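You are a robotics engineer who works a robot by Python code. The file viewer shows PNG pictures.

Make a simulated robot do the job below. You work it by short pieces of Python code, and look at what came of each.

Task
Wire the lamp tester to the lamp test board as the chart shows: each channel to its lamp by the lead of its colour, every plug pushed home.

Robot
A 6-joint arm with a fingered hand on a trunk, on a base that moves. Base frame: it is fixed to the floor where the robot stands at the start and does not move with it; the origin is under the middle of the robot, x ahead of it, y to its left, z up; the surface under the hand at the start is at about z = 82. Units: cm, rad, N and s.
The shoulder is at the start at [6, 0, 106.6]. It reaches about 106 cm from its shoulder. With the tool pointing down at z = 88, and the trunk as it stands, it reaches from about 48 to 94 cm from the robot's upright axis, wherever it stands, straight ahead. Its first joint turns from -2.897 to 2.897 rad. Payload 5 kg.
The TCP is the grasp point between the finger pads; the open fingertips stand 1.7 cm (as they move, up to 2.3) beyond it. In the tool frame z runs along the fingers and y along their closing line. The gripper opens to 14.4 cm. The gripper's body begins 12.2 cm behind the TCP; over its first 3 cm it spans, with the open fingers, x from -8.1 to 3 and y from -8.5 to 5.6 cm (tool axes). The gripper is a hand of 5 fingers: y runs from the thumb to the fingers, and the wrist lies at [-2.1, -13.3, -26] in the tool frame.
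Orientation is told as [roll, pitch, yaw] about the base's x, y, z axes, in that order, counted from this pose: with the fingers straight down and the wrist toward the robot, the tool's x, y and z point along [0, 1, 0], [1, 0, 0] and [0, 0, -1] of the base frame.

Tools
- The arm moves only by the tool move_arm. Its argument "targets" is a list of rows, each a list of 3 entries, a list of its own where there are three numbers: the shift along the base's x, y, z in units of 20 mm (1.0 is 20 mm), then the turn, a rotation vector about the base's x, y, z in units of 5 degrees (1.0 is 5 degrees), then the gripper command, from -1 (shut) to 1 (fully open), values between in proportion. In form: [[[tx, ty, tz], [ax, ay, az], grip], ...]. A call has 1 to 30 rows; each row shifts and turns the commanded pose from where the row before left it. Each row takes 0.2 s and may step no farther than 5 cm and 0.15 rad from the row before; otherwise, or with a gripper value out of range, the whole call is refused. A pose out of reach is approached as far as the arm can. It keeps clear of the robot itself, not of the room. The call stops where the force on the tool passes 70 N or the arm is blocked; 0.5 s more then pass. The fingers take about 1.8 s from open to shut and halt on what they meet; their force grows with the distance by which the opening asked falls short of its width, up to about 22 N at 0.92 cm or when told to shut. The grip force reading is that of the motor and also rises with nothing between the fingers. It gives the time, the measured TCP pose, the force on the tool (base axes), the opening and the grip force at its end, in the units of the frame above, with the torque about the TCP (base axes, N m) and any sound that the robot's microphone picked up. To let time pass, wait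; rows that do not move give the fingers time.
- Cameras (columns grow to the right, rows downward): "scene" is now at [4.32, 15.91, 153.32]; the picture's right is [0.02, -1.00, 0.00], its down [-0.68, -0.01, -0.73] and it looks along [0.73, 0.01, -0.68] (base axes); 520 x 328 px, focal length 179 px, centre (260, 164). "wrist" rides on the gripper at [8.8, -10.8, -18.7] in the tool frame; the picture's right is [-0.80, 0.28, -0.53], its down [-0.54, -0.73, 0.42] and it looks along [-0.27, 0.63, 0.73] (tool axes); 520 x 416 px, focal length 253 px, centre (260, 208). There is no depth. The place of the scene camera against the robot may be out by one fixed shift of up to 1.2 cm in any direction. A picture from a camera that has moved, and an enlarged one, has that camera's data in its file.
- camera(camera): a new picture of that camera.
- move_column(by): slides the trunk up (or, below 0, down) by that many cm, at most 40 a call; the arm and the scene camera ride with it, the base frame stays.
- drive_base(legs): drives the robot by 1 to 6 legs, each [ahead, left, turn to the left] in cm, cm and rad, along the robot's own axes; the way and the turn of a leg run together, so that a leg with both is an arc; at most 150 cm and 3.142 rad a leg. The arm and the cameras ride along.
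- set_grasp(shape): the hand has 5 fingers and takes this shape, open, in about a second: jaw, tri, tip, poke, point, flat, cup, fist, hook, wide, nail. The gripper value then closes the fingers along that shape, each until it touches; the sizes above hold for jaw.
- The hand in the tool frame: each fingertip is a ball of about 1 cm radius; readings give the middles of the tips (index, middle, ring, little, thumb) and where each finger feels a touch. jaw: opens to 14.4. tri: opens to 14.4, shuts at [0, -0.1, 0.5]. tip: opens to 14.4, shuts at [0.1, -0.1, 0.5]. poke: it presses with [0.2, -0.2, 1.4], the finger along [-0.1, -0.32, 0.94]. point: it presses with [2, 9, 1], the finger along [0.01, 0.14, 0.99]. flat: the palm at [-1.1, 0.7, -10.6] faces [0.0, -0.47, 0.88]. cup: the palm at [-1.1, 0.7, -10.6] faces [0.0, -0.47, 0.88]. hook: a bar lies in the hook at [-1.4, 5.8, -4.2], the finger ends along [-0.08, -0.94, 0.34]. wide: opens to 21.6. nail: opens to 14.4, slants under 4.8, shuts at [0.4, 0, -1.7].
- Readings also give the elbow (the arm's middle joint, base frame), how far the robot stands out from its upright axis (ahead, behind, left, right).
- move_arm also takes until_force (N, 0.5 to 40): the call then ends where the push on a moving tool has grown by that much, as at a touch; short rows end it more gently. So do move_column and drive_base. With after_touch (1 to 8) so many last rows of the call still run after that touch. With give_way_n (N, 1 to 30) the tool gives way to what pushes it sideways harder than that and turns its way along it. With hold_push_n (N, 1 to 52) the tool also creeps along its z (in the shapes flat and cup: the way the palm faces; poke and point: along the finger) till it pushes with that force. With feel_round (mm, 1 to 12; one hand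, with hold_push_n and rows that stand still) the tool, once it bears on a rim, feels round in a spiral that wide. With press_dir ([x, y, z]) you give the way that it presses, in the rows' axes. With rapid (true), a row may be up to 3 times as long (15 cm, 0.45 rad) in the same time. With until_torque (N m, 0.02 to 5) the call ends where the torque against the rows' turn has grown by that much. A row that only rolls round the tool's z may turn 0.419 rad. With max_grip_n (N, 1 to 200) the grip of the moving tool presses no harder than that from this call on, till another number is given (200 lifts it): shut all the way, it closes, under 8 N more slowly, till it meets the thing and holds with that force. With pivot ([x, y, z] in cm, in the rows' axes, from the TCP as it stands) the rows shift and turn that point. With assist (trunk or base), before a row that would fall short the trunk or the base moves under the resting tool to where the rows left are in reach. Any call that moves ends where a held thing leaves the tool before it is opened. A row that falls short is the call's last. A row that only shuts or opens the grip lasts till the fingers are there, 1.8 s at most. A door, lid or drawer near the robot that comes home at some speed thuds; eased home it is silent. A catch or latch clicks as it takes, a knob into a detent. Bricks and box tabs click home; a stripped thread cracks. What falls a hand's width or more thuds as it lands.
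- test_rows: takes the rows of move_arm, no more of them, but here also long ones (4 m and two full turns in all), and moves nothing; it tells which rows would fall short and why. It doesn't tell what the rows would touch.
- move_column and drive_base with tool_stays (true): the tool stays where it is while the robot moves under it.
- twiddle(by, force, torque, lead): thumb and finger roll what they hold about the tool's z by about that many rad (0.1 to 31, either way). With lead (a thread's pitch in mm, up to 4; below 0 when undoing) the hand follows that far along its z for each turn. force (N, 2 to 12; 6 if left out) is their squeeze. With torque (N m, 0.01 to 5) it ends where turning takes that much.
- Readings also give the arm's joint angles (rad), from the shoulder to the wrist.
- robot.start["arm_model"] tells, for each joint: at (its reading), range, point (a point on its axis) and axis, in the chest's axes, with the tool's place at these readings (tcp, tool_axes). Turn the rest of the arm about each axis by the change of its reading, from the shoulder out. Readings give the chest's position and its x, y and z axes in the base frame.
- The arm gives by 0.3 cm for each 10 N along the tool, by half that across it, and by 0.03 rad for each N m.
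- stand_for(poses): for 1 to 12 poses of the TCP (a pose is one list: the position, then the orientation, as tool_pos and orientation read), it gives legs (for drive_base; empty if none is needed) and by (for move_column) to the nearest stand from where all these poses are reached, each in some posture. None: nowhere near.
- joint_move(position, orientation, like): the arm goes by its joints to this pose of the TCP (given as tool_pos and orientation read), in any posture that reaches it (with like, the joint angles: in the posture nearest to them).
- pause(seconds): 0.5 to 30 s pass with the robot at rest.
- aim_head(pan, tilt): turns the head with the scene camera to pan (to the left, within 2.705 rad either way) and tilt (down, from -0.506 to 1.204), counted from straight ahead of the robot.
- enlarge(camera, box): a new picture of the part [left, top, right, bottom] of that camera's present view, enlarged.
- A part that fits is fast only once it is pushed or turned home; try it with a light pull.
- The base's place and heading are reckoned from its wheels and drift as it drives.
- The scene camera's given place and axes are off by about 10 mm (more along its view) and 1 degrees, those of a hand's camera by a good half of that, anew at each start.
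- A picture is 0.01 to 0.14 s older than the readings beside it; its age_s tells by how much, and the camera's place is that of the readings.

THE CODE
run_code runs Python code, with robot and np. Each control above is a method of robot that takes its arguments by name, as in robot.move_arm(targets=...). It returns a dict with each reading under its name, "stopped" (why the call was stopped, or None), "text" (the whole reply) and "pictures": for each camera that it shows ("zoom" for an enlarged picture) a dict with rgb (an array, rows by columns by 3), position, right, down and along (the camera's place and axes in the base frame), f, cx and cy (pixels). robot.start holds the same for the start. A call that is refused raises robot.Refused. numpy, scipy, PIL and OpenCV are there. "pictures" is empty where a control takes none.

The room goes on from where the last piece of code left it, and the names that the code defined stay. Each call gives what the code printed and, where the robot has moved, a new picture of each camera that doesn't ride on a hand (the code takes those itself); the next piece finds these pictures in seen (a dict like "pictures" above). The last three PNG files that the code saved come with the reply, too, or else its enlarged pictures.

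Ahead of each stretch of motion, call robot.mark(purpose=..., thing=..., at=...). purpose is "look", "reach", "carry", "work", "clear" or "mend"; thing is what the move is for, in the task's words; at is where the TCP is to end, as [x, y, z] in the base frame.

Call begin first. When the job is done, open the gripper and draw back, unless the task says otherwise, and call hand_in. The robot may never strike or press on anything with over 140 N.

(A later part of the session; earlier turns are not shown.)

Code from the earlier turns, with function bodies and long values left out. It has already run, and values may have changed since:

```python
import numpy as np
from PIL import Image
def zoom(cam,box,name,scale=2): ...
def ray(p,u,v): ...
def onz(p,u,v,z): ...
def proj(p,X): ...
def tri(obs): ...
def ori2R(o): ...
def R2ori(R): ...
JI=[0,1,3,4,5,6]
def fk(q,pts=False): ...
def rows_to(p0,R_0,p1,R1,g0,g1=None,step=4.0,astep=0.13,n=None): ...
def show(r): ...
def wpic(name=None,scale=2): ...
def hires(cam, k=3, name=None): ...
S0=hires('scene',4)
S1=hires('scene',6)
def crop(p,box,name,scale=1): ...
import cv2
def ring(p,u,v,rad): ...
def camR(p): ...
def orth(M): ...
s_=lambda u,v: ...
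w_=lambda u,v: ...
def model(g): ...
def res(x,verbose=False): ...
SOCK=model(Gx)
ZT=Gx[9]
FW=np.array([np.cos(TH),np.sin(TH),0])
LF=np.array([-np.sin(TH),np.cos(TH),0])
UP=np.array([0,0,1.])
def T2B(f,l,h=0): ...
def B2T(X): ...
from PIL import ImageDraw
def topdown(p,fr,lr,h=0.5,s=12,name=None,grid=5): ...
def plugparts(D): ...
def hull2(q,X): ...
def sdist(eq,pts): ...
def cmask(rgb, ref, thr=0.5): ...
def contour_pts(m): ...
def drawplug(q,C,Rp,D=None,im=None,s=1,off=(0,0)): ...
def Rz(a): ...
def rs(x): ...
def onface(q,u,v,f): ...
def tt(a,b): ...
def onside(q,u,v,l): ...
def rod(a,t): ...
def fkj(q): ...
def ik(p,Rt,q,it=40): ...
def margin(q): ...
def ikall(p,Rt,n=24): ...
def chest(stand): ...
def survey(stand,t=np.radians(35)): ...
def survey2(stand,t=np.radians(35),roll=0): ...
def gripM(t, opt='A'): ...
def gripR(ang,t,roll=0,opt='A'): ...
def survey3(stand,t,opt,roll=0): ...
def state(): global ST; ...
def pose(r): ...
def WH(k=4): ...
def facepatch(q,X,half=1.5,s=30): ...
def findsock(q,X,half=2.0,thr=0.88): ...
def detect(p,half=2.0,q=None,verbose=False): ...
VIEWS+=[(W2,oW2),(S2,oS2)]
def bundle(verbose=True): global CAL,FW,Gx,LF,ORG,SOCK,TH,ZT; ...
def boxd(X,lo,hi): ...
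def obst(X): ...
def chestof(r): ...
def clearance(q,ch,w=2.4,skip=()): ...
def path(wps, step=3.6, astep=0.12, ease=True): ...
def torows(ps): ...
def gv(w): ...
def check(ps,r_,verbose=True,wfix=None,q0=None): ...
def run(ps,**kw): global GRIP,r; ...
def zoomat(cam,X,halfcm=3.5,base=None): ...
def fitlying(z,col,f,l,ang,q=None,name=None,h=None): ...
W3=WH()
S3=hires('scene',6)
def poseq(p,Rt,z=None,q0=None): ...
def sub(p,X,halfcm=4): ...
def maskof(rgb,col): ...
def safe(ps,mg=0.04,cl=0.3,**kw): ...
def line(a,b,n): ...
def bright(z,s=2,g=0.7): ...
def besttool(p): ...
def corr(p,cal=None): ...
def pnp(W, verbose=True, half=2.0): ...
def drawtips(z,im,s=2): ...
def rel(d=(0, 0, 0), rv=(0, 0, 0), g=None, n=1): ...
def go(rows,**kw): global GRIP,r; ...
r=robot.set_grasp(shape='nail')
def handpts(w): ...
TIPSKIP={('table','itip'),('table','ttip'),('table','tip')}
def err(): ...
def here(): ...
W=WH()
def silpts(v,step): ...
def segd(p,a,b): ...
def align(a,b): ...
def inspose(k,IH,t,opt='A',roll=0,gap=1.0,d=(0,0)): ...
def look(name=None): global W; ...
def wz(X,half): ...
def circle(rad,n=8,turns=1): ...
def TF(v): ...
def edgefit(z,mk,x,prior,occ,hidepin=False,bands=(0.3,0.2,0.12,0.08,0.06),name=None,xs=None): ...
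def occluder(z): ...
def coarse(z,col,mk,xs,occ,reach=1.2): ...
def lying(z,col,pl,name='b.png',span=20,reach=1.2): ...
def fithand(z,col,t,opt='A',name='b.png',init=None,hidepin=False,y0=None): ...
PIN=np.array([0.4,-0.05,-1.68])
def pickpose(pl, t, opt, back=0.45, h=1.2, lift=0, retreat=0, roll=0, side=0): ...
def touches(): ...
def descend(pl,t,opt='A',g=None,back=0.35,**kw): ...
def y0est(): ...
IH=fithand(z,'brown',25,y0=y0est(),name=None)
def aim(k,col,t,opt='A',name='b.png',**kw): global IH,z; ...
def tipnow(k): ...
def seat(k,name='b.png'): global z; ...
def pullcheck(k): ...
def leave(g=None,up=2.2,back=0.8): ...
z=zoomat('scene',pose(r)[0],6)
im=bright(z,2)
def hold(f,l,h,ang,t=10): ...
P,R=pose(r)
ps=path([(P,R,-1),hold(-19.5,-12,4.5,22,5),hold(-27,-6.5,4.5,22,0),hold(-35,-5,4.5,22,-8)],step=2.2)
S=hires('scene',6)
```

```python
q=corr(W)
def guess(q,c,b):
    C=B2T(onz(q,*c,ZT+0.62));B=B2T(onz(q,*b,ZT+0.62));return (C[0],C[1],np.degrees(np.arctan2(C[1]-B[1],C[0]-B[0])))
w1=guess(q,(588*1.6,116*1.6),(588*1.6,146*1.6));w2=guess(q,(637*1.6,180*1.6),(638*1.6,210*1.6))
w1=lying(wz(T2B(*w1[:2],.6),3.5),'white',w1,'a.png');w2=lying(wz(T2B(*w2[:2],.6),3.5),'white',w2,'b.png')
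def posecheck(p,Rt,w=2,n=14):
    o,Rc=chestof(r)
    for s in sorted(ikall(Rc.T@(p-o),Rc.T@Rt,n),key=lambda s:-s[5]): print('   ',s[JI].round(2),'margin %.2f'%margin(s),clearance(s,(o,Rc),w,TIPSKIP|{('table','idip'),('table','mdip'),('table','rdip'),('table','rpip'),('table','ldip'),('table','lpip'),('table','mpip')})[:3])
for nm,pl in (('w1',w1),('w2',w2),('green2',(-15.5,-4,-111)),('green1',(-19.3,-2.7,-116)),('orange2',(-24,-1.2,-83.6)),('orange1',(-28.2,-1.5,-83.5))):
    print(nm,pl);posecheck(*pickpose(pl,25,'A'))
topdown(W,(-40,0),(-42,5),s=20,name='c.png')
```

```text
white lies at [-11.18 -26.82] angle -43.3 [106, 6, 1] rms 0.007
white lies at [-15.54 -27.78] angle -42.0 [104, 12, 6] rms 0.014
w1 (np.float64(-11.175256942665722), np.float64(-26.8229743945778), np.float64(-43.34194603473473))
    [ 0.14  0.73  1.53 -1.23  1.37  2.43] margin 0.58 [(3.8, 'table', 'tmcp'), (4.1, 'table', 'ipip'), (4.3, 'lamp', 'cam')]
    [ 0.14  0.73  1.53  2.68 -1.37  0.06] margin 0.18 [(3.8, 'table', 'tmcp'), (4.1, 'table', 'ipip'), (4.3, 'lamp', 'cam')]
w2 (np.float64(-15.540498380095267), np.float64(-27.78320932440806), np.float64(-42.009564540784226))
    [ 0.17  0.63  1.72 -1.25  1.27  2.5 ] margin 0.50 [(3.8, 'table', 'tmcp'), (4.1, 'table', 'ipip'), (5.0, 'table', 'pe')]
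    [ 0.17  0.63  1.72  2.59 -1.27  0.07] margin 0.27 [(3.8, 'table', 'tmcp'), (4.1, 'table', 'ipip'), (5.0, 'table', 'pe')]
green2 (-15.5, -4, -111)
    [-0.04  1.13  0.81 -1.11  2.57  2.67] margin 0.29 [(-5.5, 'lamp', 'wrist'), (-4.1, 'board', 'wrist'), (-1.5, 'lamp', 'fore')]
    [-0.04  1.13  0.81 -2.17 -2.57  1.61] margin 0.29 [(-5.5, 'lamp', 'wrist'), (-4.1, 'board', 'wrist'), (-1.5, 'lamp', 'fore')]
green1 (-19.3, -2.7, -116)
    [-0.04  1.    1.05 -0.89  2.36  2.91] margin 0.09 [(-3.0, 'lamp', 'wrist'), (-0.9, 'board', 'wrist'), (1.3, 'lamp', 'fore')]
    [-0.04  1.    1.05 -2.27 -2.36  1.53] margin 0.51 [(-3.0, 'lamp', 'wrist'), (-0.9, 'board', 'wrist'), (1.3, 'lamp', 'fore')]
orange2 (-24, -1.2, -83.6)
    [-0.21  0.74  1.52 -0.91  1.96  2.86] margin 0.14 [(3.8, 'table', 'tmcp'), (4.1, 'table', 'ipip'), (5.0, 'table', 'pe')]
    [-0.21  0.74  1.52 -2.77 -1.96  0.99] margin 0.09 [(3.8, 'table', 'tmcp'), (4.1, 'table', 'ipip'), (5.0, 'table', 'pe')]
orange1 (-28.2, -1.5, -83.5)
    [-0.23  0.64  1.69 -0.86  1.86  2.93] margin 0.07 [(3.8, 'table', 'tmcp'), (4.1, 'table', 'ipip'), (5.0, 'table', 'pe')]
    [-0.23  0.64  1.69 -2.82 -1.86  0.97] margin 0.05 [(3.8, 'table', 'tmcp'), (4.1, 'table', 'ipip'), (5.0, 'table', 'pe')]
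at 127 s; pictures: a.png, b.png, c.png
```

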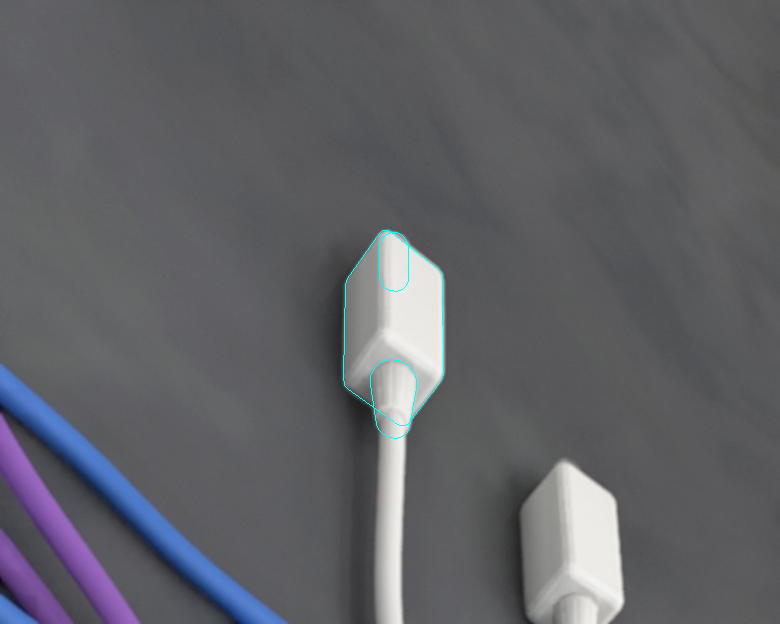

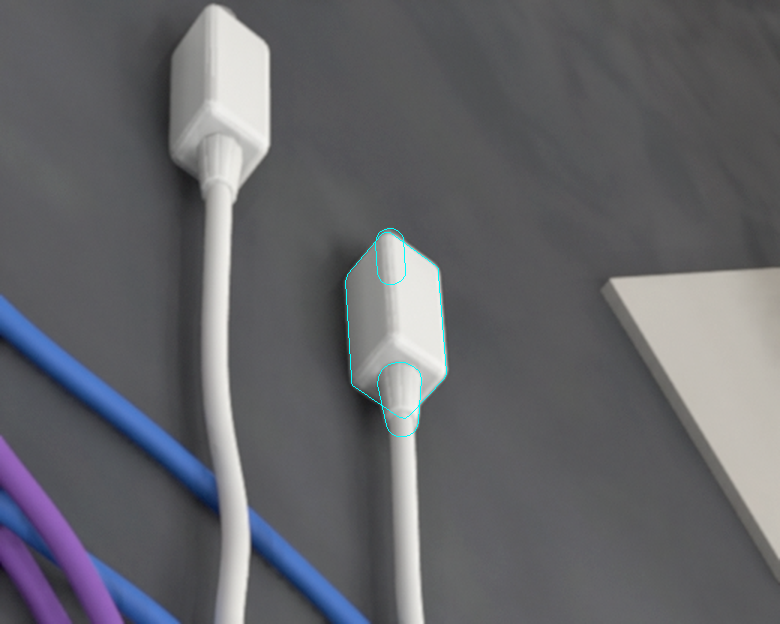

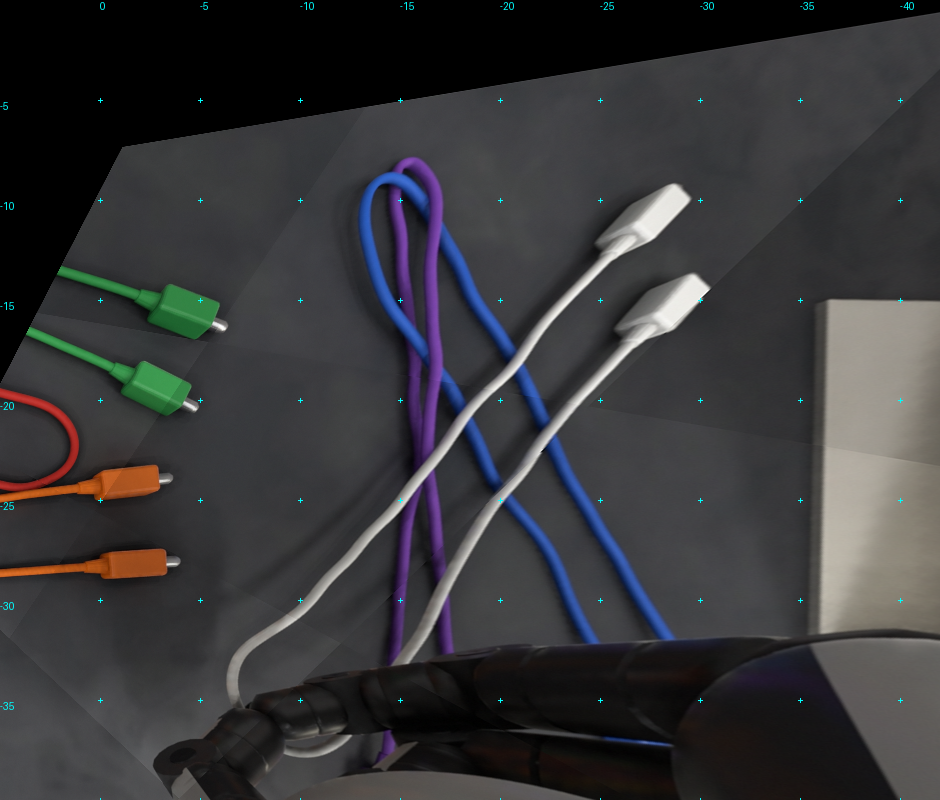

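```python
P,R=pose(r);g=gv(1.8);D=hold(-35,-8,2.4,22,-6);H1=pickpose(w1,25,'A',lift=3.0,back=0.25)
ps=line((P,R,-1),D,3)+[(D[0],D[1],g)]*2+path([(D[0],D[1],g),(D[0]+UP*5+FW*1,D[1],g),(T2B(-22,-19,9),gripR(np.radians(-15),np.radians(14)),g),(*H1,g)])[1:]
c=safe(ps,wfix=2)
robot.mark(purpose='reach',thing='plug of the white lead',at=pickpose(w1,25,'A')[0].tolist())
run(ps);look('a.png');w1=lying(wz(T2B(w1[0],w1[1],1),3.8),'white',w1)
```

```text
rows 19 ik True margin 0.08 maxdq 0.12 min|q6| 0.98 end [ 0.14  0.69  1.52 -1.23  1.41  2.37] clear [(3.1, 'table', 'idip'), (3.8, 'lamp', 'cam'), (4.4, 'table', 'mdip'), (4.7, 'table', 'rpip')]
t 132.5 pos [85.41, -1.51, 84.56] ori [0.435, -0.003, -2.189] F [-0.5, 0.5, 0.2] T [-0.01, -0.01, 0.01] w 1.94 gf 0.0 stop None
  table frame [-11.17 -27.22   2.47] miss [ 0.02 -0.3  -0.04] [-2.  3. -8.] q [0.148, 0.691, 0.0, 1.511, -1.234, 1.422, 2.356]
pnp: only 0 sockets
white lies at [ -9.96 -27.92] angle -28.2 [67, 0, 29] rms 0.012
at 133 s; pictures: scene, a.png, b.png
```

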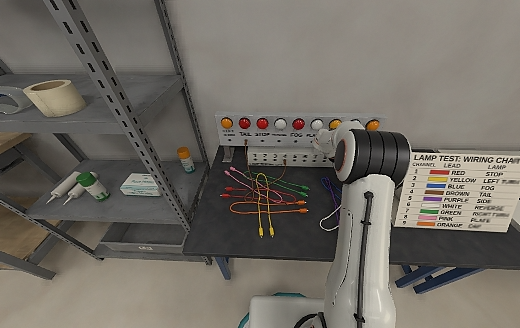

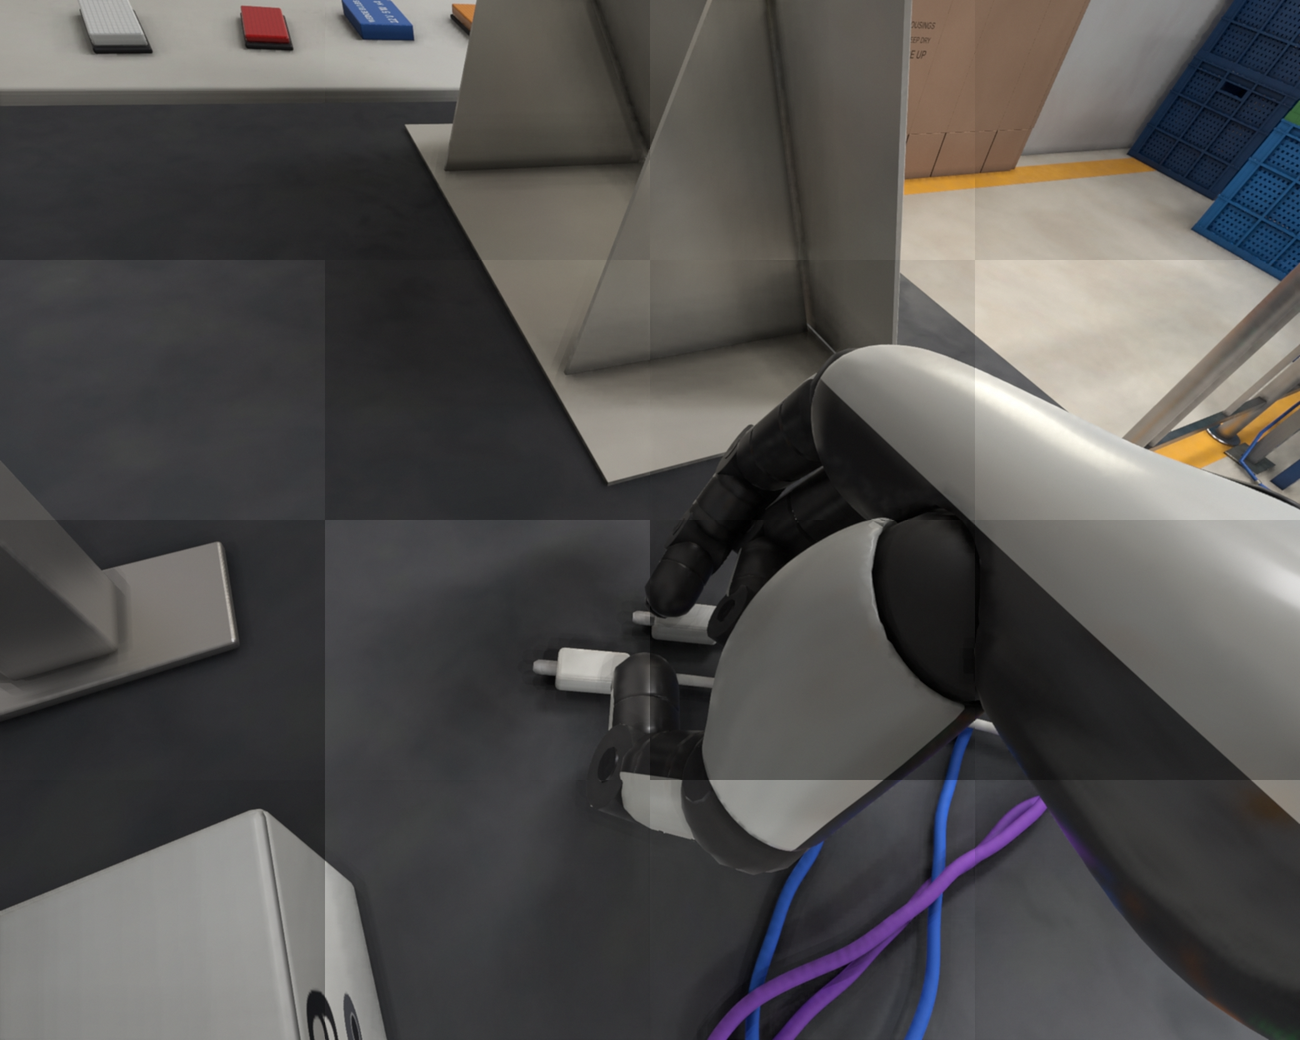

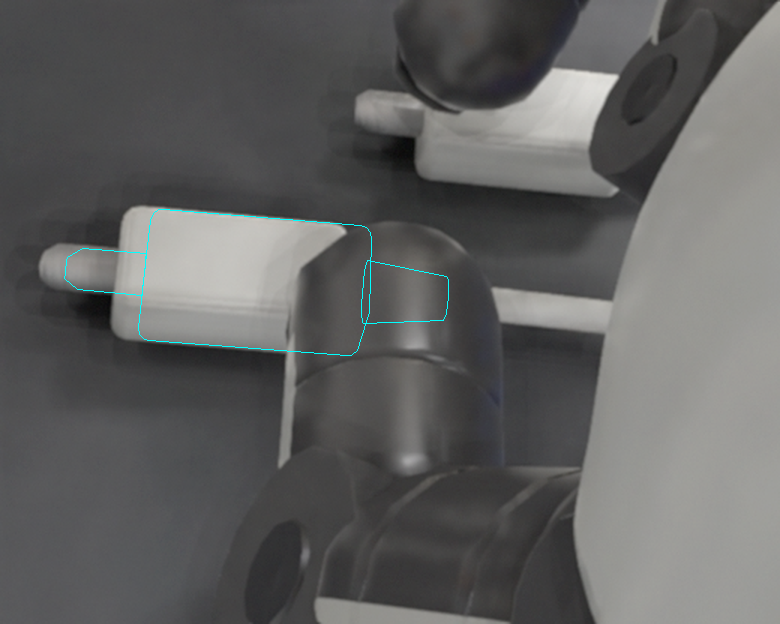

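```python
w1=lying(wz(T2B(w1[0],w1[1],1),3.8),'white',w1,'a.png')
def grab(col,t,opt='A'):
    global IH,z
    go(rel(g=-1,n=3),max_grip_n=22);print('  touches',touches())
    z=zoomat('wrist',pose(r)[0],3);IH=fithand(z,col,t,opt,y0=y0est())
descend(w1,25,back=0.4)
```

```text
white lies at [ -9.68 -28.08] angle -28.6 [91, 0, 35] rms 0.010
rows 10 ik True margin 0.59 maxdq 0.15 min|q6| 1.11 end [ 0.18  0.67  1.65 -1.29  1.11  2.41] clear [(1.2, 'table', 'idip'), (1.2, 'table', 'rpip'), (1.3, 'table', 'rdip'), (1.4, 'table', 'lpip')]
t 135.5 pos [86.82, -1.96, 81.51] ori [0.436, -0.002, -1.927] F [-0.4, -0.6, 0.2] T [-0.03, 0.0, -0.01] w 1.92 gf 0.0 stop stopped in row 10: the force on the tool changed by as much as was asked; the commanded pose now lies on the row's line, as far along as the tool got
  table frame [ -9.84 -27.87  -0.58] miss [-0.12  0.21  0.46] [-2.  1. -4.] q [0.18, 0.663, 0.0, 1.649, -1.288, 1.115, 2.402]
  pinch [-10.12 -27.66   1.11] touches [(0, array([-10.86, -28.77,  -0.14]))] [0.36, 1.99, -1.62] [0.35, -1.97, -1.79]
at 135 s; pictures: scene, a.png
```

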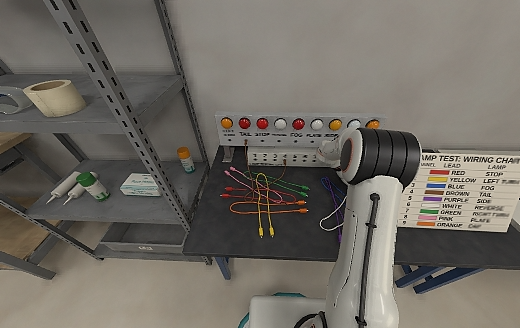

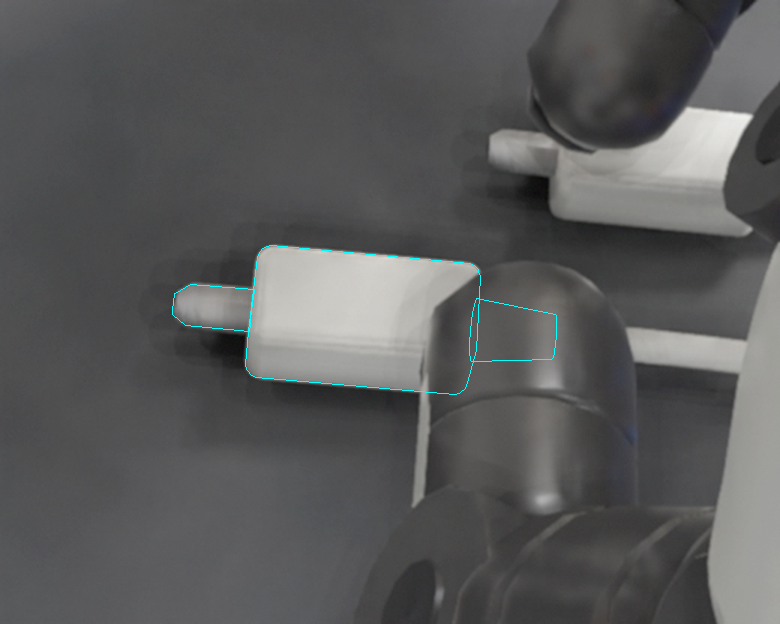

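```python
grab('white',25)
def goodgrip():
    tc=r.get('touch') or [None]*5
    return tc[0] is not None and tc[4] is not None and 0.5<r['gripper_width']<1.4 and abs(IH['x'][4])<0.2 and abs(IH['x'][5])<0.12
assert goodgrip()
def carry(k,col,t,via,roll=0,gap=1.3,opt='A',step=3.6):
    P,R=pose(r);A=inspose(k,IH,t,opt,roll=roll,gap=gap)
    wp=[(P,R,-1),(P+UP*3.5,R,-1)]+[(T2B(*v[:3]),gripR(np.radians(v[3]),np.radians(v[4] if len(v)>4 else t),0,opt),-1) for v in via]+[(A[0]-FW*2.5+UP*1.0,A[1],-1),(*A,-1)]
    ps=path(wp,step=step);c=safe(ps,wfix=1.0)
    robot.mark(purpose='carry',thing='plug of the %s lead to %s'%(col,'channel %d'%k if isinstance(k,int) else 'the %s lamp'%k),at=(A[0]+FW*(gap+0.9)).tolist())
    run(ps);print('  touch',r['touch'])
    look('a.png');return aim(k,col,t,opt)
e=carry(6,'white',25,[(-13,-22,17,-15),(-10,-10,13,0)])
```

```text
t 136.8 pos [86.78, -1.96, 81.48] ori [0.434, 0.0, -1.925] F [1.0, 0.6, -0.4] T [-0.02, -0.02, -0.01] w 0.89 gf 9.4 stop None
  pinch [-10.15 -27.66   1.09] tips [0.43, 1.31, -1.57] [0.25, -1.57, -1.9] touch [[0.36, 0.58, -1.59], None, None, None, [0.25, -0.7, -1.78]] ['mean force: [-0.08, -0.06, 0.55]']
  touches [(0, array([-10.46, -28.21,   0.99])), (4, array([-10.  , -27.  ,   1.11]))]
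in hand: centre [ 0.59 -0.06 -1.05] tip [ 2.6  -0.08  0.1 ] roll,pitch,yaw [1.6 4.8 0.5] [48, 27, 32] rms 0.013
rows 15 ik True margin 0.49 maxdq 0.12 min|q6| 0.95 end [-0.15  0.54  1.79 -1.39  0.95  2.49] clear [(1.6, 'table', 'idip'), (1.6, 'table', 'rpip'), (1.7, 'table', 'rdip'), (1.9, 'table', 'ldip')]
t 140.4 pos [89.74, 21.32, 85.0] ori [0.521, -0.003, -1.429] F [0.0, 0.1, -0.4] T [0.06, -0.03, 0.0] w 0.72 gf 9.5 stop None
  table frame [-3.56 -5.27  2.91] miss [ 0.05 -0.   -0.15] [-3. -1.  6.] q [-0.145, 0.539, 0.0, 1.792, -1.398, 0.941, 2.503]
  touch [[0.35, 0.63, -1.47], None, None, None, [0.34, -0.68, -1.66]]
pnp 10 sockets; shift [0.14 0.   0.07] rot [ 0.1  0.  -2.6] rms 0.99 sd [0.01 0.01 0.01]
in hand: centre [-0.84 -0.01  0.55] tip [ 1.47 -0.1   0.63] roll,pitch,yaw [ -9.  -23.2   0.5] [7, 0, 26] rms 0.027
pin tip from socket (f,l,h) [-1.8  -0.03 -1.13] axis yaw 2.0 pitch 26.8
at 141 s; pictures: scene, a.png, b.png
```

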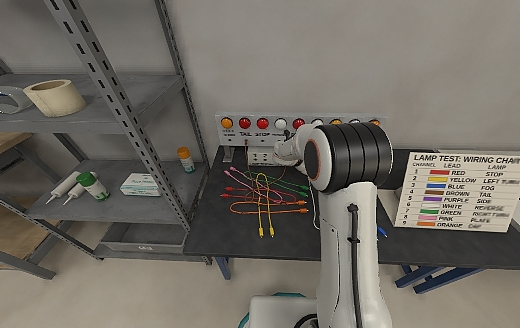

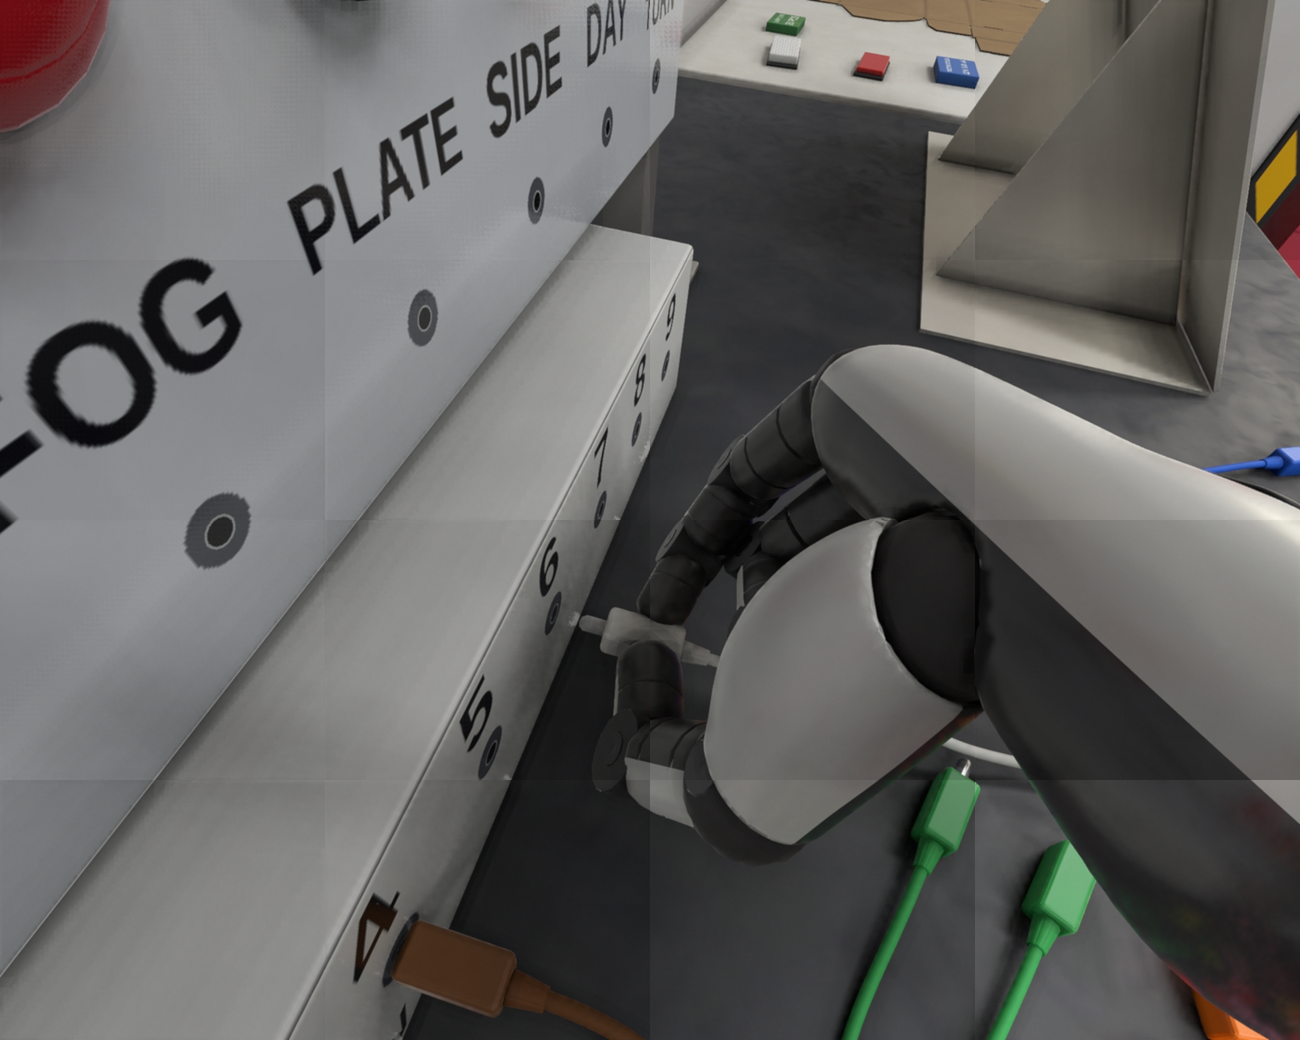

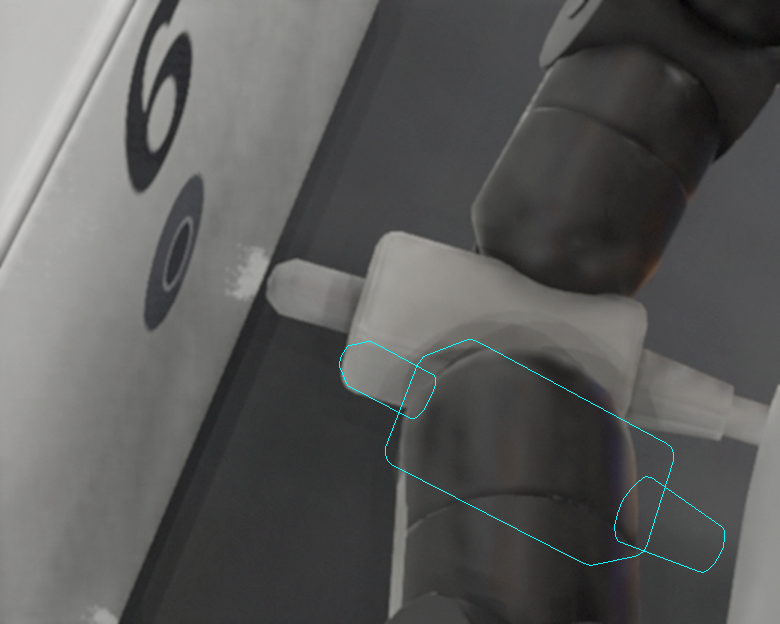

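```python
_maskof=maskof
def maskof(rgb,col):
    if col!='white': return _maskof(rgb,col)
    a=cv2.GaussianBlur(rgb.astype(np.float32),(0,0),0.7);bg=np.percentile(a.mean(2),35)
    return (a.mean(2)>bg*1.5+8)&(a.max(2)-a.min(2)<35)
IH=dict(C=np.array([0.59,-0.06,-1.05]),R=gripM(np.radians(28)).T)
Rn=gripM(np.radians(25)).T;C0=np.array([0.4,y0est(),-1.65])+Rn@np.array([0.4,0,-0.6])
e=aim(6,'white',25,init=np.r_[IH['C']-C0,0,0.05,0])
W['stand']=1;VIEWS.append((dict(W),detect(W,verbose=True)));VIEWS[-1][0].pop('true',None)
```

```text
in hand: centre [ 0.64 -0.01 -0.93] tip [ 2.73 -0.13  0.06] roll,pitch,yaw [0.8 0.3 3. ] [47, 27, 35] rms 0.013
pin tip from socket (f,l,h) [-0.99 -0.   -0.01] axis yaw 2.5 pitch 4.6
5 [-0.01 -0.01] 0.96; 6 [ 0.01 -0.03] 0.92; 7 [ 0.01 -0.01] 0.94; 8 [-0.01  0.  ] 0.96; 9 [0.01 0.  ] 0.95; FOG [-0.01 -0.  ] 0.95; PLATE [0.03 0.01] 0.95; SIDE [-0.02  0.02] 0.96; DAY [-0.01  0.01] 0.98; RIGHT [ 0.02 -0.01] 0.95;
at 141 s; pictures: b.png
```

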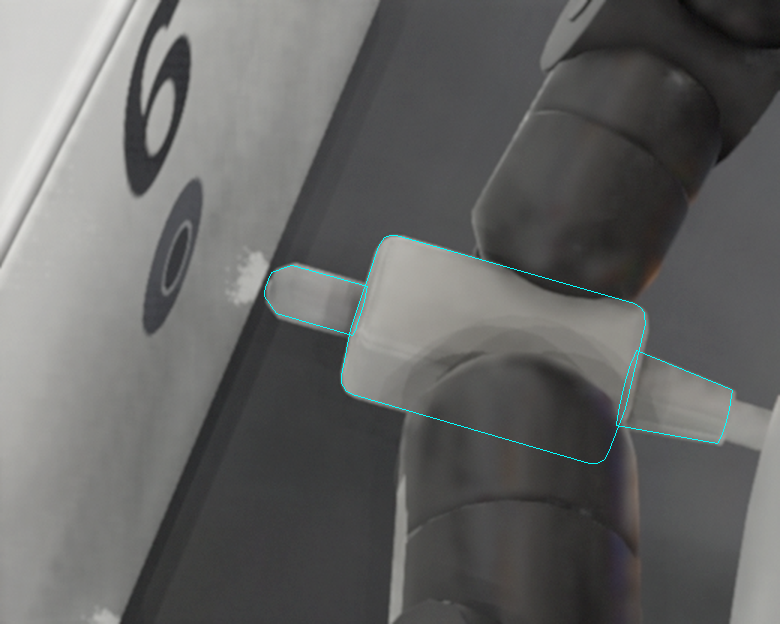

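```python
OFFS=np.array([0.14,-0.02,0.08])   # true minus read pose near the sockets (table frame)
MG=[22.0]
def mg():
    MG[0]=21.0 if MG[0]>21.5 else 22.0;return MG[0]
def feed(k,t,opt='A',d=(0,0),gap=0.45):
    robot.mark(purpose='work',thing='plug into %s'%('channel %d'%k if isinstance(k,int) else 'the %s socket'%k),at=(SOCK[k]+FW*0.9-pose(r)[1]@IH['tip']).tolist())
    if 'true' in W: P,R=W['true']
    else: P,R=besttool(W);P=P+FW*OFFS[0]+LF*OFFS[1]+UP*OFFS[2]
    Rg=align(R@IH['R'][:,0],FW)@R;Pg=SOCK[k]-FW*gap+LF*d[0]+UP*d[1]-Rg@IH['tip']
    n=max(2,int(np.ceil(np.linalg.norm(Pg-P)/0.5)))
    go(torows(line((P,R,-1),(Pg,Rg,-1),n))+rel((gap+0.9,0,0),n=9),until_force=4,max_grip_n=mg())
    e=tipnow(k)+OFFS;print('  tip at',e,'F',TF(r['contact_force']));return e
def press(k,F=18,rad=0.12):
    go(rel(n=1)+circle(rad,8,1)+rel(n=1),hold_push_n=F,press_dir=FW.tolist())
    snap='snap' in r['text'];print('  tip at',tipnow(k)+OFFS,'F',TF(r['contact_force']),'SNAP' if snap else 'no snap');return snap
e=feed(6,25);seat(6,'a.png')
if e[0]>0.08 and r['grasp_force']>15:
    s=press(6);seat(6)
```

```text
t 142.9 pos [90.96, 21.71, 85.31] ori [0.443, 0.002, -1.475] F [-0.3, -0.3, 0.0] T [0.02, 0.0, 0.0] w 0.72 gf 18.4 stop stopped in row 9: the force on the tool changed by as much as was asked; the commanded pose now lies on the row's line, as far along as the tool got
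  pinch [-2.65 -4.99  4.91] tips [0.46, 1.29, -1.64] [0.37, -1.54, -1.8] touch [[0.09, 0.67, -1.32], None, None, None, [0.16, -0.71, -1.37]] []
  tip at [0.35 0.12 0.15] F [-0.34 -0.25  0.  ]
t 145.6 pos [91.73, 21.89, 85.27] ori [0.445, 0.001, -1.481] F [-16.2, -1.3, 0.8] T [0.05, -0.19, -0.05] w 0.73 gf 21.4 stop None
  pinch [-1.86 -4.92  4.87] tips [0.45, 1.44, -1.56] [0.21, -1.47, -1.82] touch [[0.17, 0.62, -1.24], None, None, None, [-0.08, -0.59, -1.4]] ['heard: snap']
  tip at [1.13 0.17 0.12] F [-16.22   1.07   0.8 ] SNAP
at 146 s; pictures: scene, a.png, b.png
```

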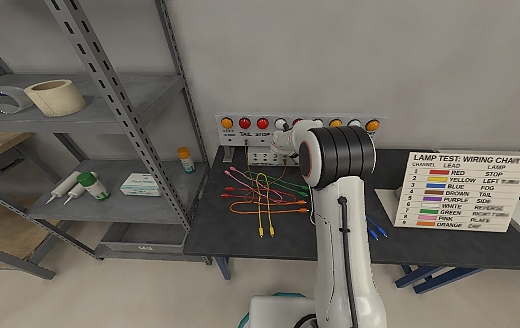

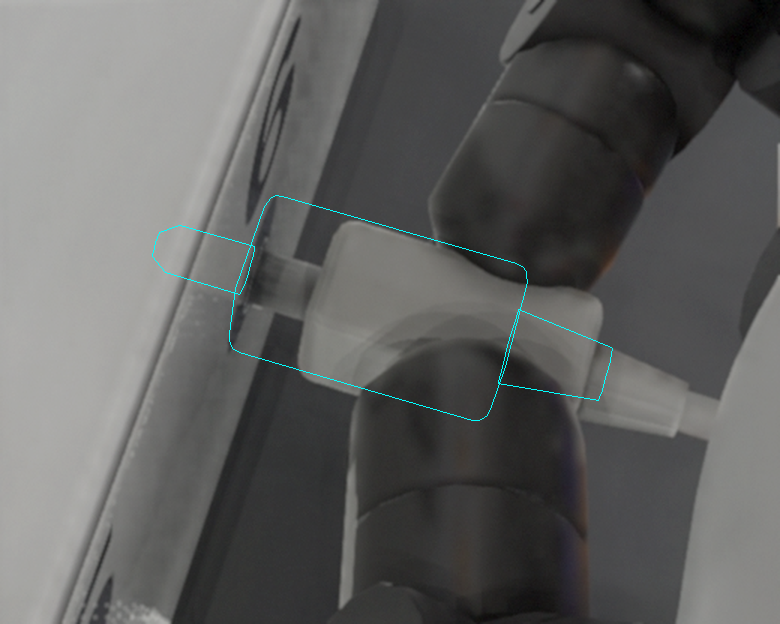

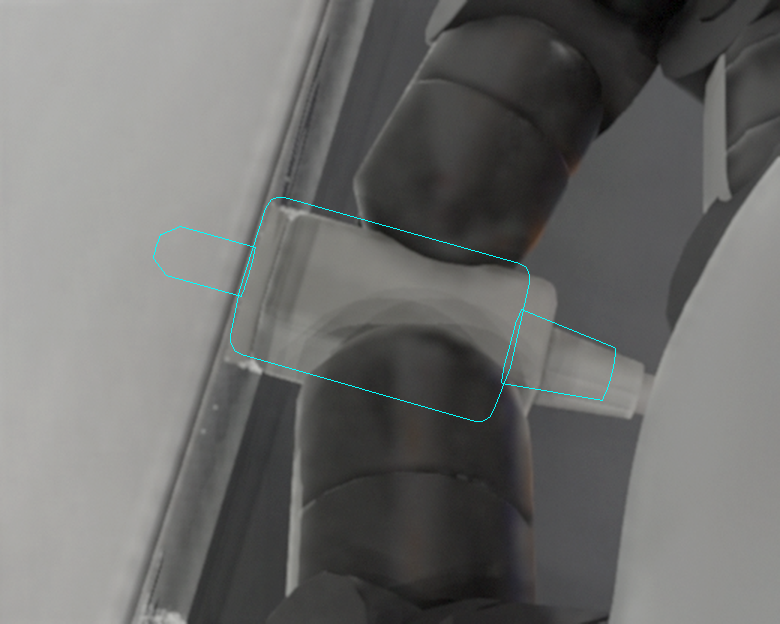

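```python
pullcheck(6)
bundle()
g2=(-15.5,-4,-111)
for t in (0,-10,-20):
    for a in (-111,-100):
        print(t,a);posecheck(*pickpose((g2[0],g2[1],a),t,'A'))
for pl in ((-14,-3,-60),(-19.3,-2.7,-95)): print(pl);posecheck(*pickpose(pl,25,'A'))
```

```text
t 146.9 pos [91.56, 21.84, 85.26] ori [0.442, 0.002, -1.472] F [4.3, 0.9, -0.9] T [0.0, 0.02, 0.07] w 0.62 gf 21.2 stop None
  pinch [-2.03 -4.95  4.86] tips [0.39, 1.3, -1.6] [0.47, -1.55, -1.75] touch [[0.29, 0.66, -1.33], None, None, None, [0.19, -0.71, -1.37]] ['mean force: [1.07, -0.2, -0.75]']
  pull [ 4.39  0.26 -0.9 ] moved [-0.18 -0.02 -0.01]
cost 30.5 n 340
{'x0': (92.422, 0.116), 'y0': (27.104, 0.109), 'z0': (86.412, 0.148), 'th': (0.148, 0.002), 'pt': (5.199, 0.01), 'dx': (4.989, 0.022), 'dy': (-0.005, 0.009), 'dz': (8.719, 0.025), 'pl': (8.601, 0.017), 'zt': (82.128, 0.132)}
w [ 0.16  0.02 -0.62] [5.13 4.79 0.88] s [ 0.67 -0.9   1.82] [  2.86 -17.57  -6.58] drift {0: array([0.3 , 0.33, 0.  ])} max view dev 1.32
0 -111
    [ 0.09  0.94  1.07 -0.6   2.19  2.63] margin 0.37 [(-2.7, 'lamp', 'wrist'), (-0.5, 'board', 'wrist'), (2.4, 'lamp', 'fore')]
    [ 0.09  0.94  1.07 -2.2  -2.19  1.03] margin 0.67 [(-2.7, 'lamp', 'wrist'), (-0.5, 'board', 'wrist'), (2.4, 'lamp', 'fore')]
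0 -100
    [ 0.05  0.94  1.07 -0.71  2.22  2.47] margin 0.53 [(-2.5, 'lamp', 'wrist'), (-0.6, 'board', 'wrist'), (2.2, 'lamp', 'fl2')]
    [ 0.05  0.94  1.07 -2.27 -2.22  0.91] margin 0.59 [(-2.5, 'lamp', 'wrist'), (-0.6, 'board', 'wrist'), (2.2, 'lamp', 'fl2')]
-10 -111
    [ 0.15  0.9   1.13 -0.46  2.13  2.53] margin 0.47 [(-1.5, 'lamp', 'wrist'), (1.1, 'board', 'wrist'), (3.1, 'lamp', 'fl2')]
    [ 0.15  0.9   1.13 -2.13 -2.13  0.85] margin 0.73 [(-1.5, 'lamp', 'wrist'), (1.1, 'board', 'wrist'), (3.1, 'lamp', 'fl2')]
-10 -100
    [ 0.11  0.92  1.1  -0.59  2.2   2.35] margin 0.65 [(-2.4, 'lamp', 'wrist'), (0.1, 'board', 'wrist'), (2.7, 'lamp', 'fl2')]
    [ 0.11  0.92  1.1  -2.18 -2.2   0.76] margin 0.66 [(-2.5, 'lamp', 'wrist'), (0.1, 'board', 'wrist'), (2.7, 'lamp', 'fl2')]
-20 -111
    [ 0.21  0.88  1.18 -0.33  2.1   2.4 ] margin 0.60 [(0.2, 'lamp', 'wrist'), (2.6, 'board', 'wrist'), (4.1, 'table', 'ipip')]
    [ 0.21  0.88  1.18 -2.05 -2.1   0.69] margin 0.77 [(0.2, 'lamp', 'wrist'), (2.6, 'board', 'wrist'), (4.1, 'table', 'ipip')]
-20 -100
    [ 0.17  0.92  1.11 -0.5   2.22  2.21] margin 0.65 [(-1.4, 'lamp', 'wrist'), (0.9, 'board', 'wrist'), (3.2, 'lamp', 'fl2')]
    [ 0.17  0.92  1.11 -2.07 -2.22  0.64] margin 0.65 [(-1.4, 'lamp', 'wrist'), (0.9, 'board', 'wrist'), (3.2, 'lamp', 'fl2')]
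(-14, -3, -60)
    [-0.23  0.82  1.36 -1.11  1.88  2.58] margin 0.42 [(3.7, 'lamp', 'wrist'), (3.8, 'table', 'tmcp'), (4.1, 'table', 'ipip')]
    [-0.23  0.82  1.36 -3.06 -1.88  0.64] margin -0.20 [(3.7, 'lamp', 'wrist'), (3.8, 'table', 'tmcp'), (4.1, 'table', 'ipip')]
(-19.3, -2.7, -95)
    [-0.13  0.9   1.22 -0.97  2.19  2.79] margin 0.22 [(-0.5, 'lamp', 'wrist'), (2.4, 'board', 'wrist'), (3.8, 'table', 'tmcp')]
    [-0.13  0.9   1.22 -2.57 -2.19  1.19] margin 0.29 [(-0.5, 'lamp', 'wrist'), (2.4, 'board', 'wrist'), (3.8, 'table', 'tmcp')]
at 147 s; pictures: scene
```

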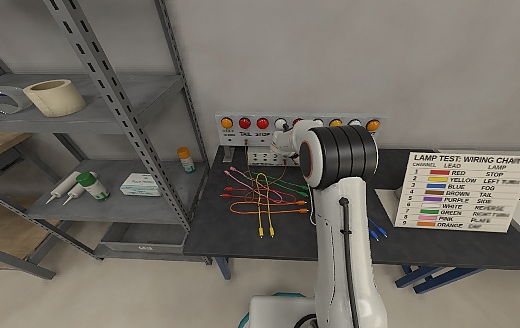

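```python
def drawarm(Sx,q,ch,box,s):
    o,Rc=ch;p,Rt,Pj,J=fkj(q);c=corr(Sx);im=Image.fromarray(Sx['rgb']).crop(box);im=im.resize((int(im.width*s),int(im.height*s)));d=ImageDraw.Draw(im)
    a6=J[3:,4]/30;a7=J[3:,5]/30
    for X,rad,col in [(Pj[4],7.5,(0,255,255)),(Pj[4],0.4,(0,255,255)),(Pj[4]-a6*5,0.4,(255,0,0)),(Pj[4]+a6*5,0.4,(0,255,0)),(Pj[4]+a7*7,5.5,(255,255,0))]:
        X=o+Rc@X;v=X-c['position'];D=np.linalg.norm(v);v/=D;e1=np.cross(v,UP);e1/=np.linalg.norm(e1);e2=np.cross(v,e1)
        pts=np.array([X+rad*(np.cos(t)*e1+np.sin(t)*e2) for t in np.linspace(0,6.29,40)]);d.line([tuple((a-box[:2])*s) for a in proj(c,pts)],fill=col,width=2)
    return im
ch0=(np.array([0.03,0.17,106.56]),np.eye(3))
ims=[drawarm(S0,np.array(robot.start['joint angles']),ch0,(400,150,900,650),1),drawarm(S1,np.array([0.178,-0.396,0.0,2.056,-0.115,0.995,-0.506]),ch0,(1900,250,2700,1050),500/800),
 drawarm(S3,W3['q'],(np.array([15.7,15.51,106.48]),chestof(r)[1]),(1550,750,2050,1250),1)]
Image.fromarray(np.hstack([np.asarray(i) for i in ims])).save('a.png')
for pl,ro in (((-15.5,-4,-90),12),((-15.5,-4,-85),12),((-15,-3.7,-62),0),((-19.3,-2.7,-92),0)): print(pl,ro);posecheck(*pickpose(pl,25,'A',roll=ro))
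```

```text
(-15.5, -4, -90) 12
    [-0.13  0.82  1.31 -0.87  1.86  2.96] margin 0.04 [(1.4, 'lamp', 'wrist'), (2.8, 'table', 'ipip'), (4.4, 'board', 'wrist')]
    [-0.13  0.82  1.31 -2.82 -1.86  1.01] margin 0.04 [(1.4, 'lamp', 'wrist'), (2.8, 'table', 'ipip'), (4.4, 'board', 'wrist')]
(-15.5, -4, -85) 12
    [-0.15  0.79  1.36 -0.88  1.81  2.94] margin 0.06 [(2.6, 'lamp', 'wrist'), (2.8, 'table', 'ipip'), (4.4, 'table', 'pe')]
    [-0.15  0.79  1.36 -2.89 -1.81  0.93] margin -0.03 [(2.6, 'lamp', 'wrist'), (2.8, 'table', 'ipip'), (4.4, 'table', 'pe')]
(-15, -3.7, -62) 0
    [-0.22  0.81  1.39 -1.1   1.87  2.6 ] margin 0.40 [(3.8, 'table', 'tmcp'), (4.1, 'table', 'ipip'), (4.3, 'lamp', 'wrist')]
    [-0.22  0.81  1.39 -3.05 -1.87  0.66] margin -0.19 [(3.8, 'table', 'tmcp'), (4.1, 'table', 'ipip'), (4.3, 'lamp', 'wrist')]
(-19.3, -2.7, -92) 0
    [-0.14  0.89  1.24 -0.98  2.16  2.77] margin 0.23 [(0.2, 'lamp', 'wrist'), (3.1, 'board', 'wrist'), (3.8, 'table', 'tmcp')]
    [-0.14  0.89  1.24 -2.61 -2.16  1.14] margin 0.25 [(0.2, 'lamp', 'wrist'), (3.1, 'board', 'wrist'), (3.8, 'table', 'tmcp')]
at 147 s; pictures: a.png
```

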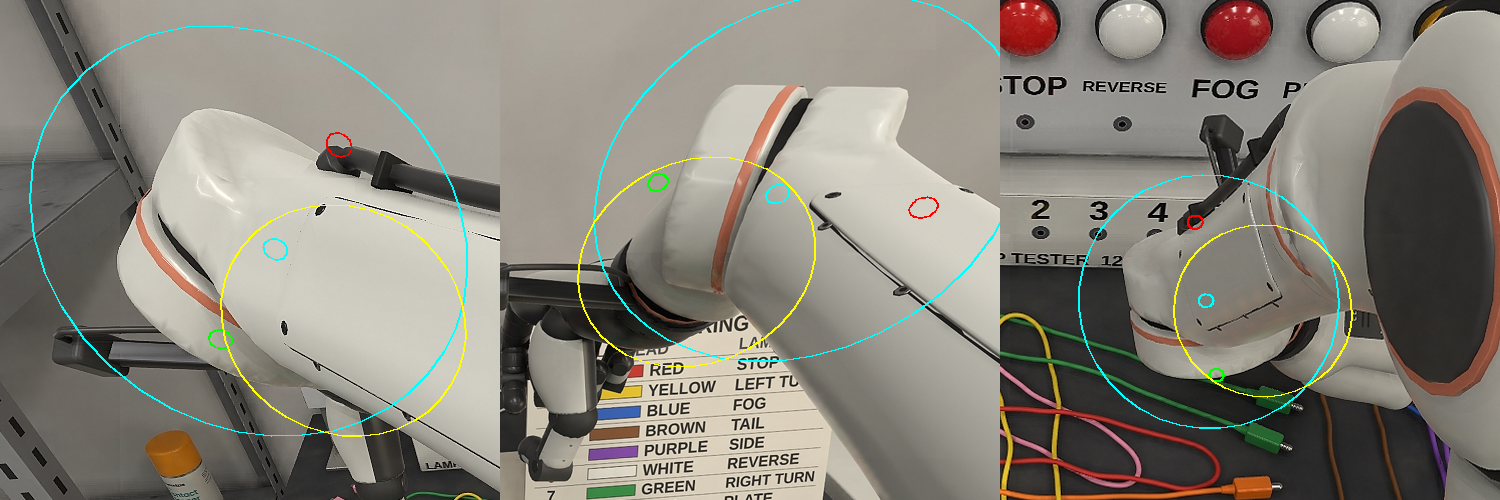

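```python
def clearance(q,ch,w=2.4,skip=()):
    o,Rc=ch;p,Rt,Pj,_=fkj(q);H=handpts(w);nm=list(H);A=np.array(list(H.values()))
    X=list(p+A[:,:3]@Rt.T);rad=list(A[:,3])
    X+=[Pj[4]];rad+=[5.7];nm+=['wrist']
    for s in np.linspace(0,0.85,6): X.append(Pj[3]+(Pj[4]-Pj[3])*s);rad.append(6.5-1.2*s);nm.append('fore')
    X=o+np.array(X)@Rc.T;best=[]
    for k,d in obst(X).items():
        d=d-np.array(rad)
        for i in range(len(nm)):
            if (k,nm[i]) not in skip: best.append((round(float(d[i]),1),k,nm[i]))
    return sorted(best)
def reach(pl,t,col,via=(),g=None,opt='A',lift=3.0,cl=0.1,**kw):
    pre,wp=leave();g=gv(2.0) if g is None else g;H1=pickpose(pl,t,opt,lift=lift,**kw)
    ps=pre+path(wp+[(T2B(*v[:3]),gripR(np.radians(v[3]),np.radians(v[4] if len(v)>4 else t),0,opt),g) for v in via]+[(*H1,g)])[1:]
    c=safe(ps,cl=cl,wfix=2)
    robot.mark(purpose='reach',thing='plug of the %s lead'%col,at=pickpose(pl,t,opt,**kw)[0].tolist())
    run(ps);look('a.png')
reach((g2[0],g2[1],-84),25,'green',via=[(-12,-5,8,-15)],g=gv(2.4),roll=4,back=0)
g2=lying(wz(T2B(g2[0],g2[1],1),4),'green',g2)
```

```text
rows 17 ik True margin 0.32 maxdq 0.10 min|q6| 1.06 end [-0.14  0.85  1.21 -1.05  2.11  2.68] clear [(1.1, 'tester', 'tip'), (1.2, 'tester', 'ttip'), (1.3, 'tester', 'itip'), (1.8, 'lamp', 'wrist')]
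t 152.1 pos [77.52, 20.72, 84.95] ori [0.444, 0.065, -2.897] F [0.1, 0.5, 0.1] T [0.0, -0.02, 0.0] w 2.36 gf 0.1 stop None
  table frame [-15.68  -4.12   2.82] miss [-0.31  0.17  0.31] [-9.  3. -8.] q [-0.14, 0.845, 0.0, 1.216, -1.052, 2.126, 2.684]
pnp: only 0 sockets
green lies at [-15.38  -3.59] angle -112.4 [23, 20, 25] rms 0.024
at 152 s; pictures: scene, a.png, b.png
```

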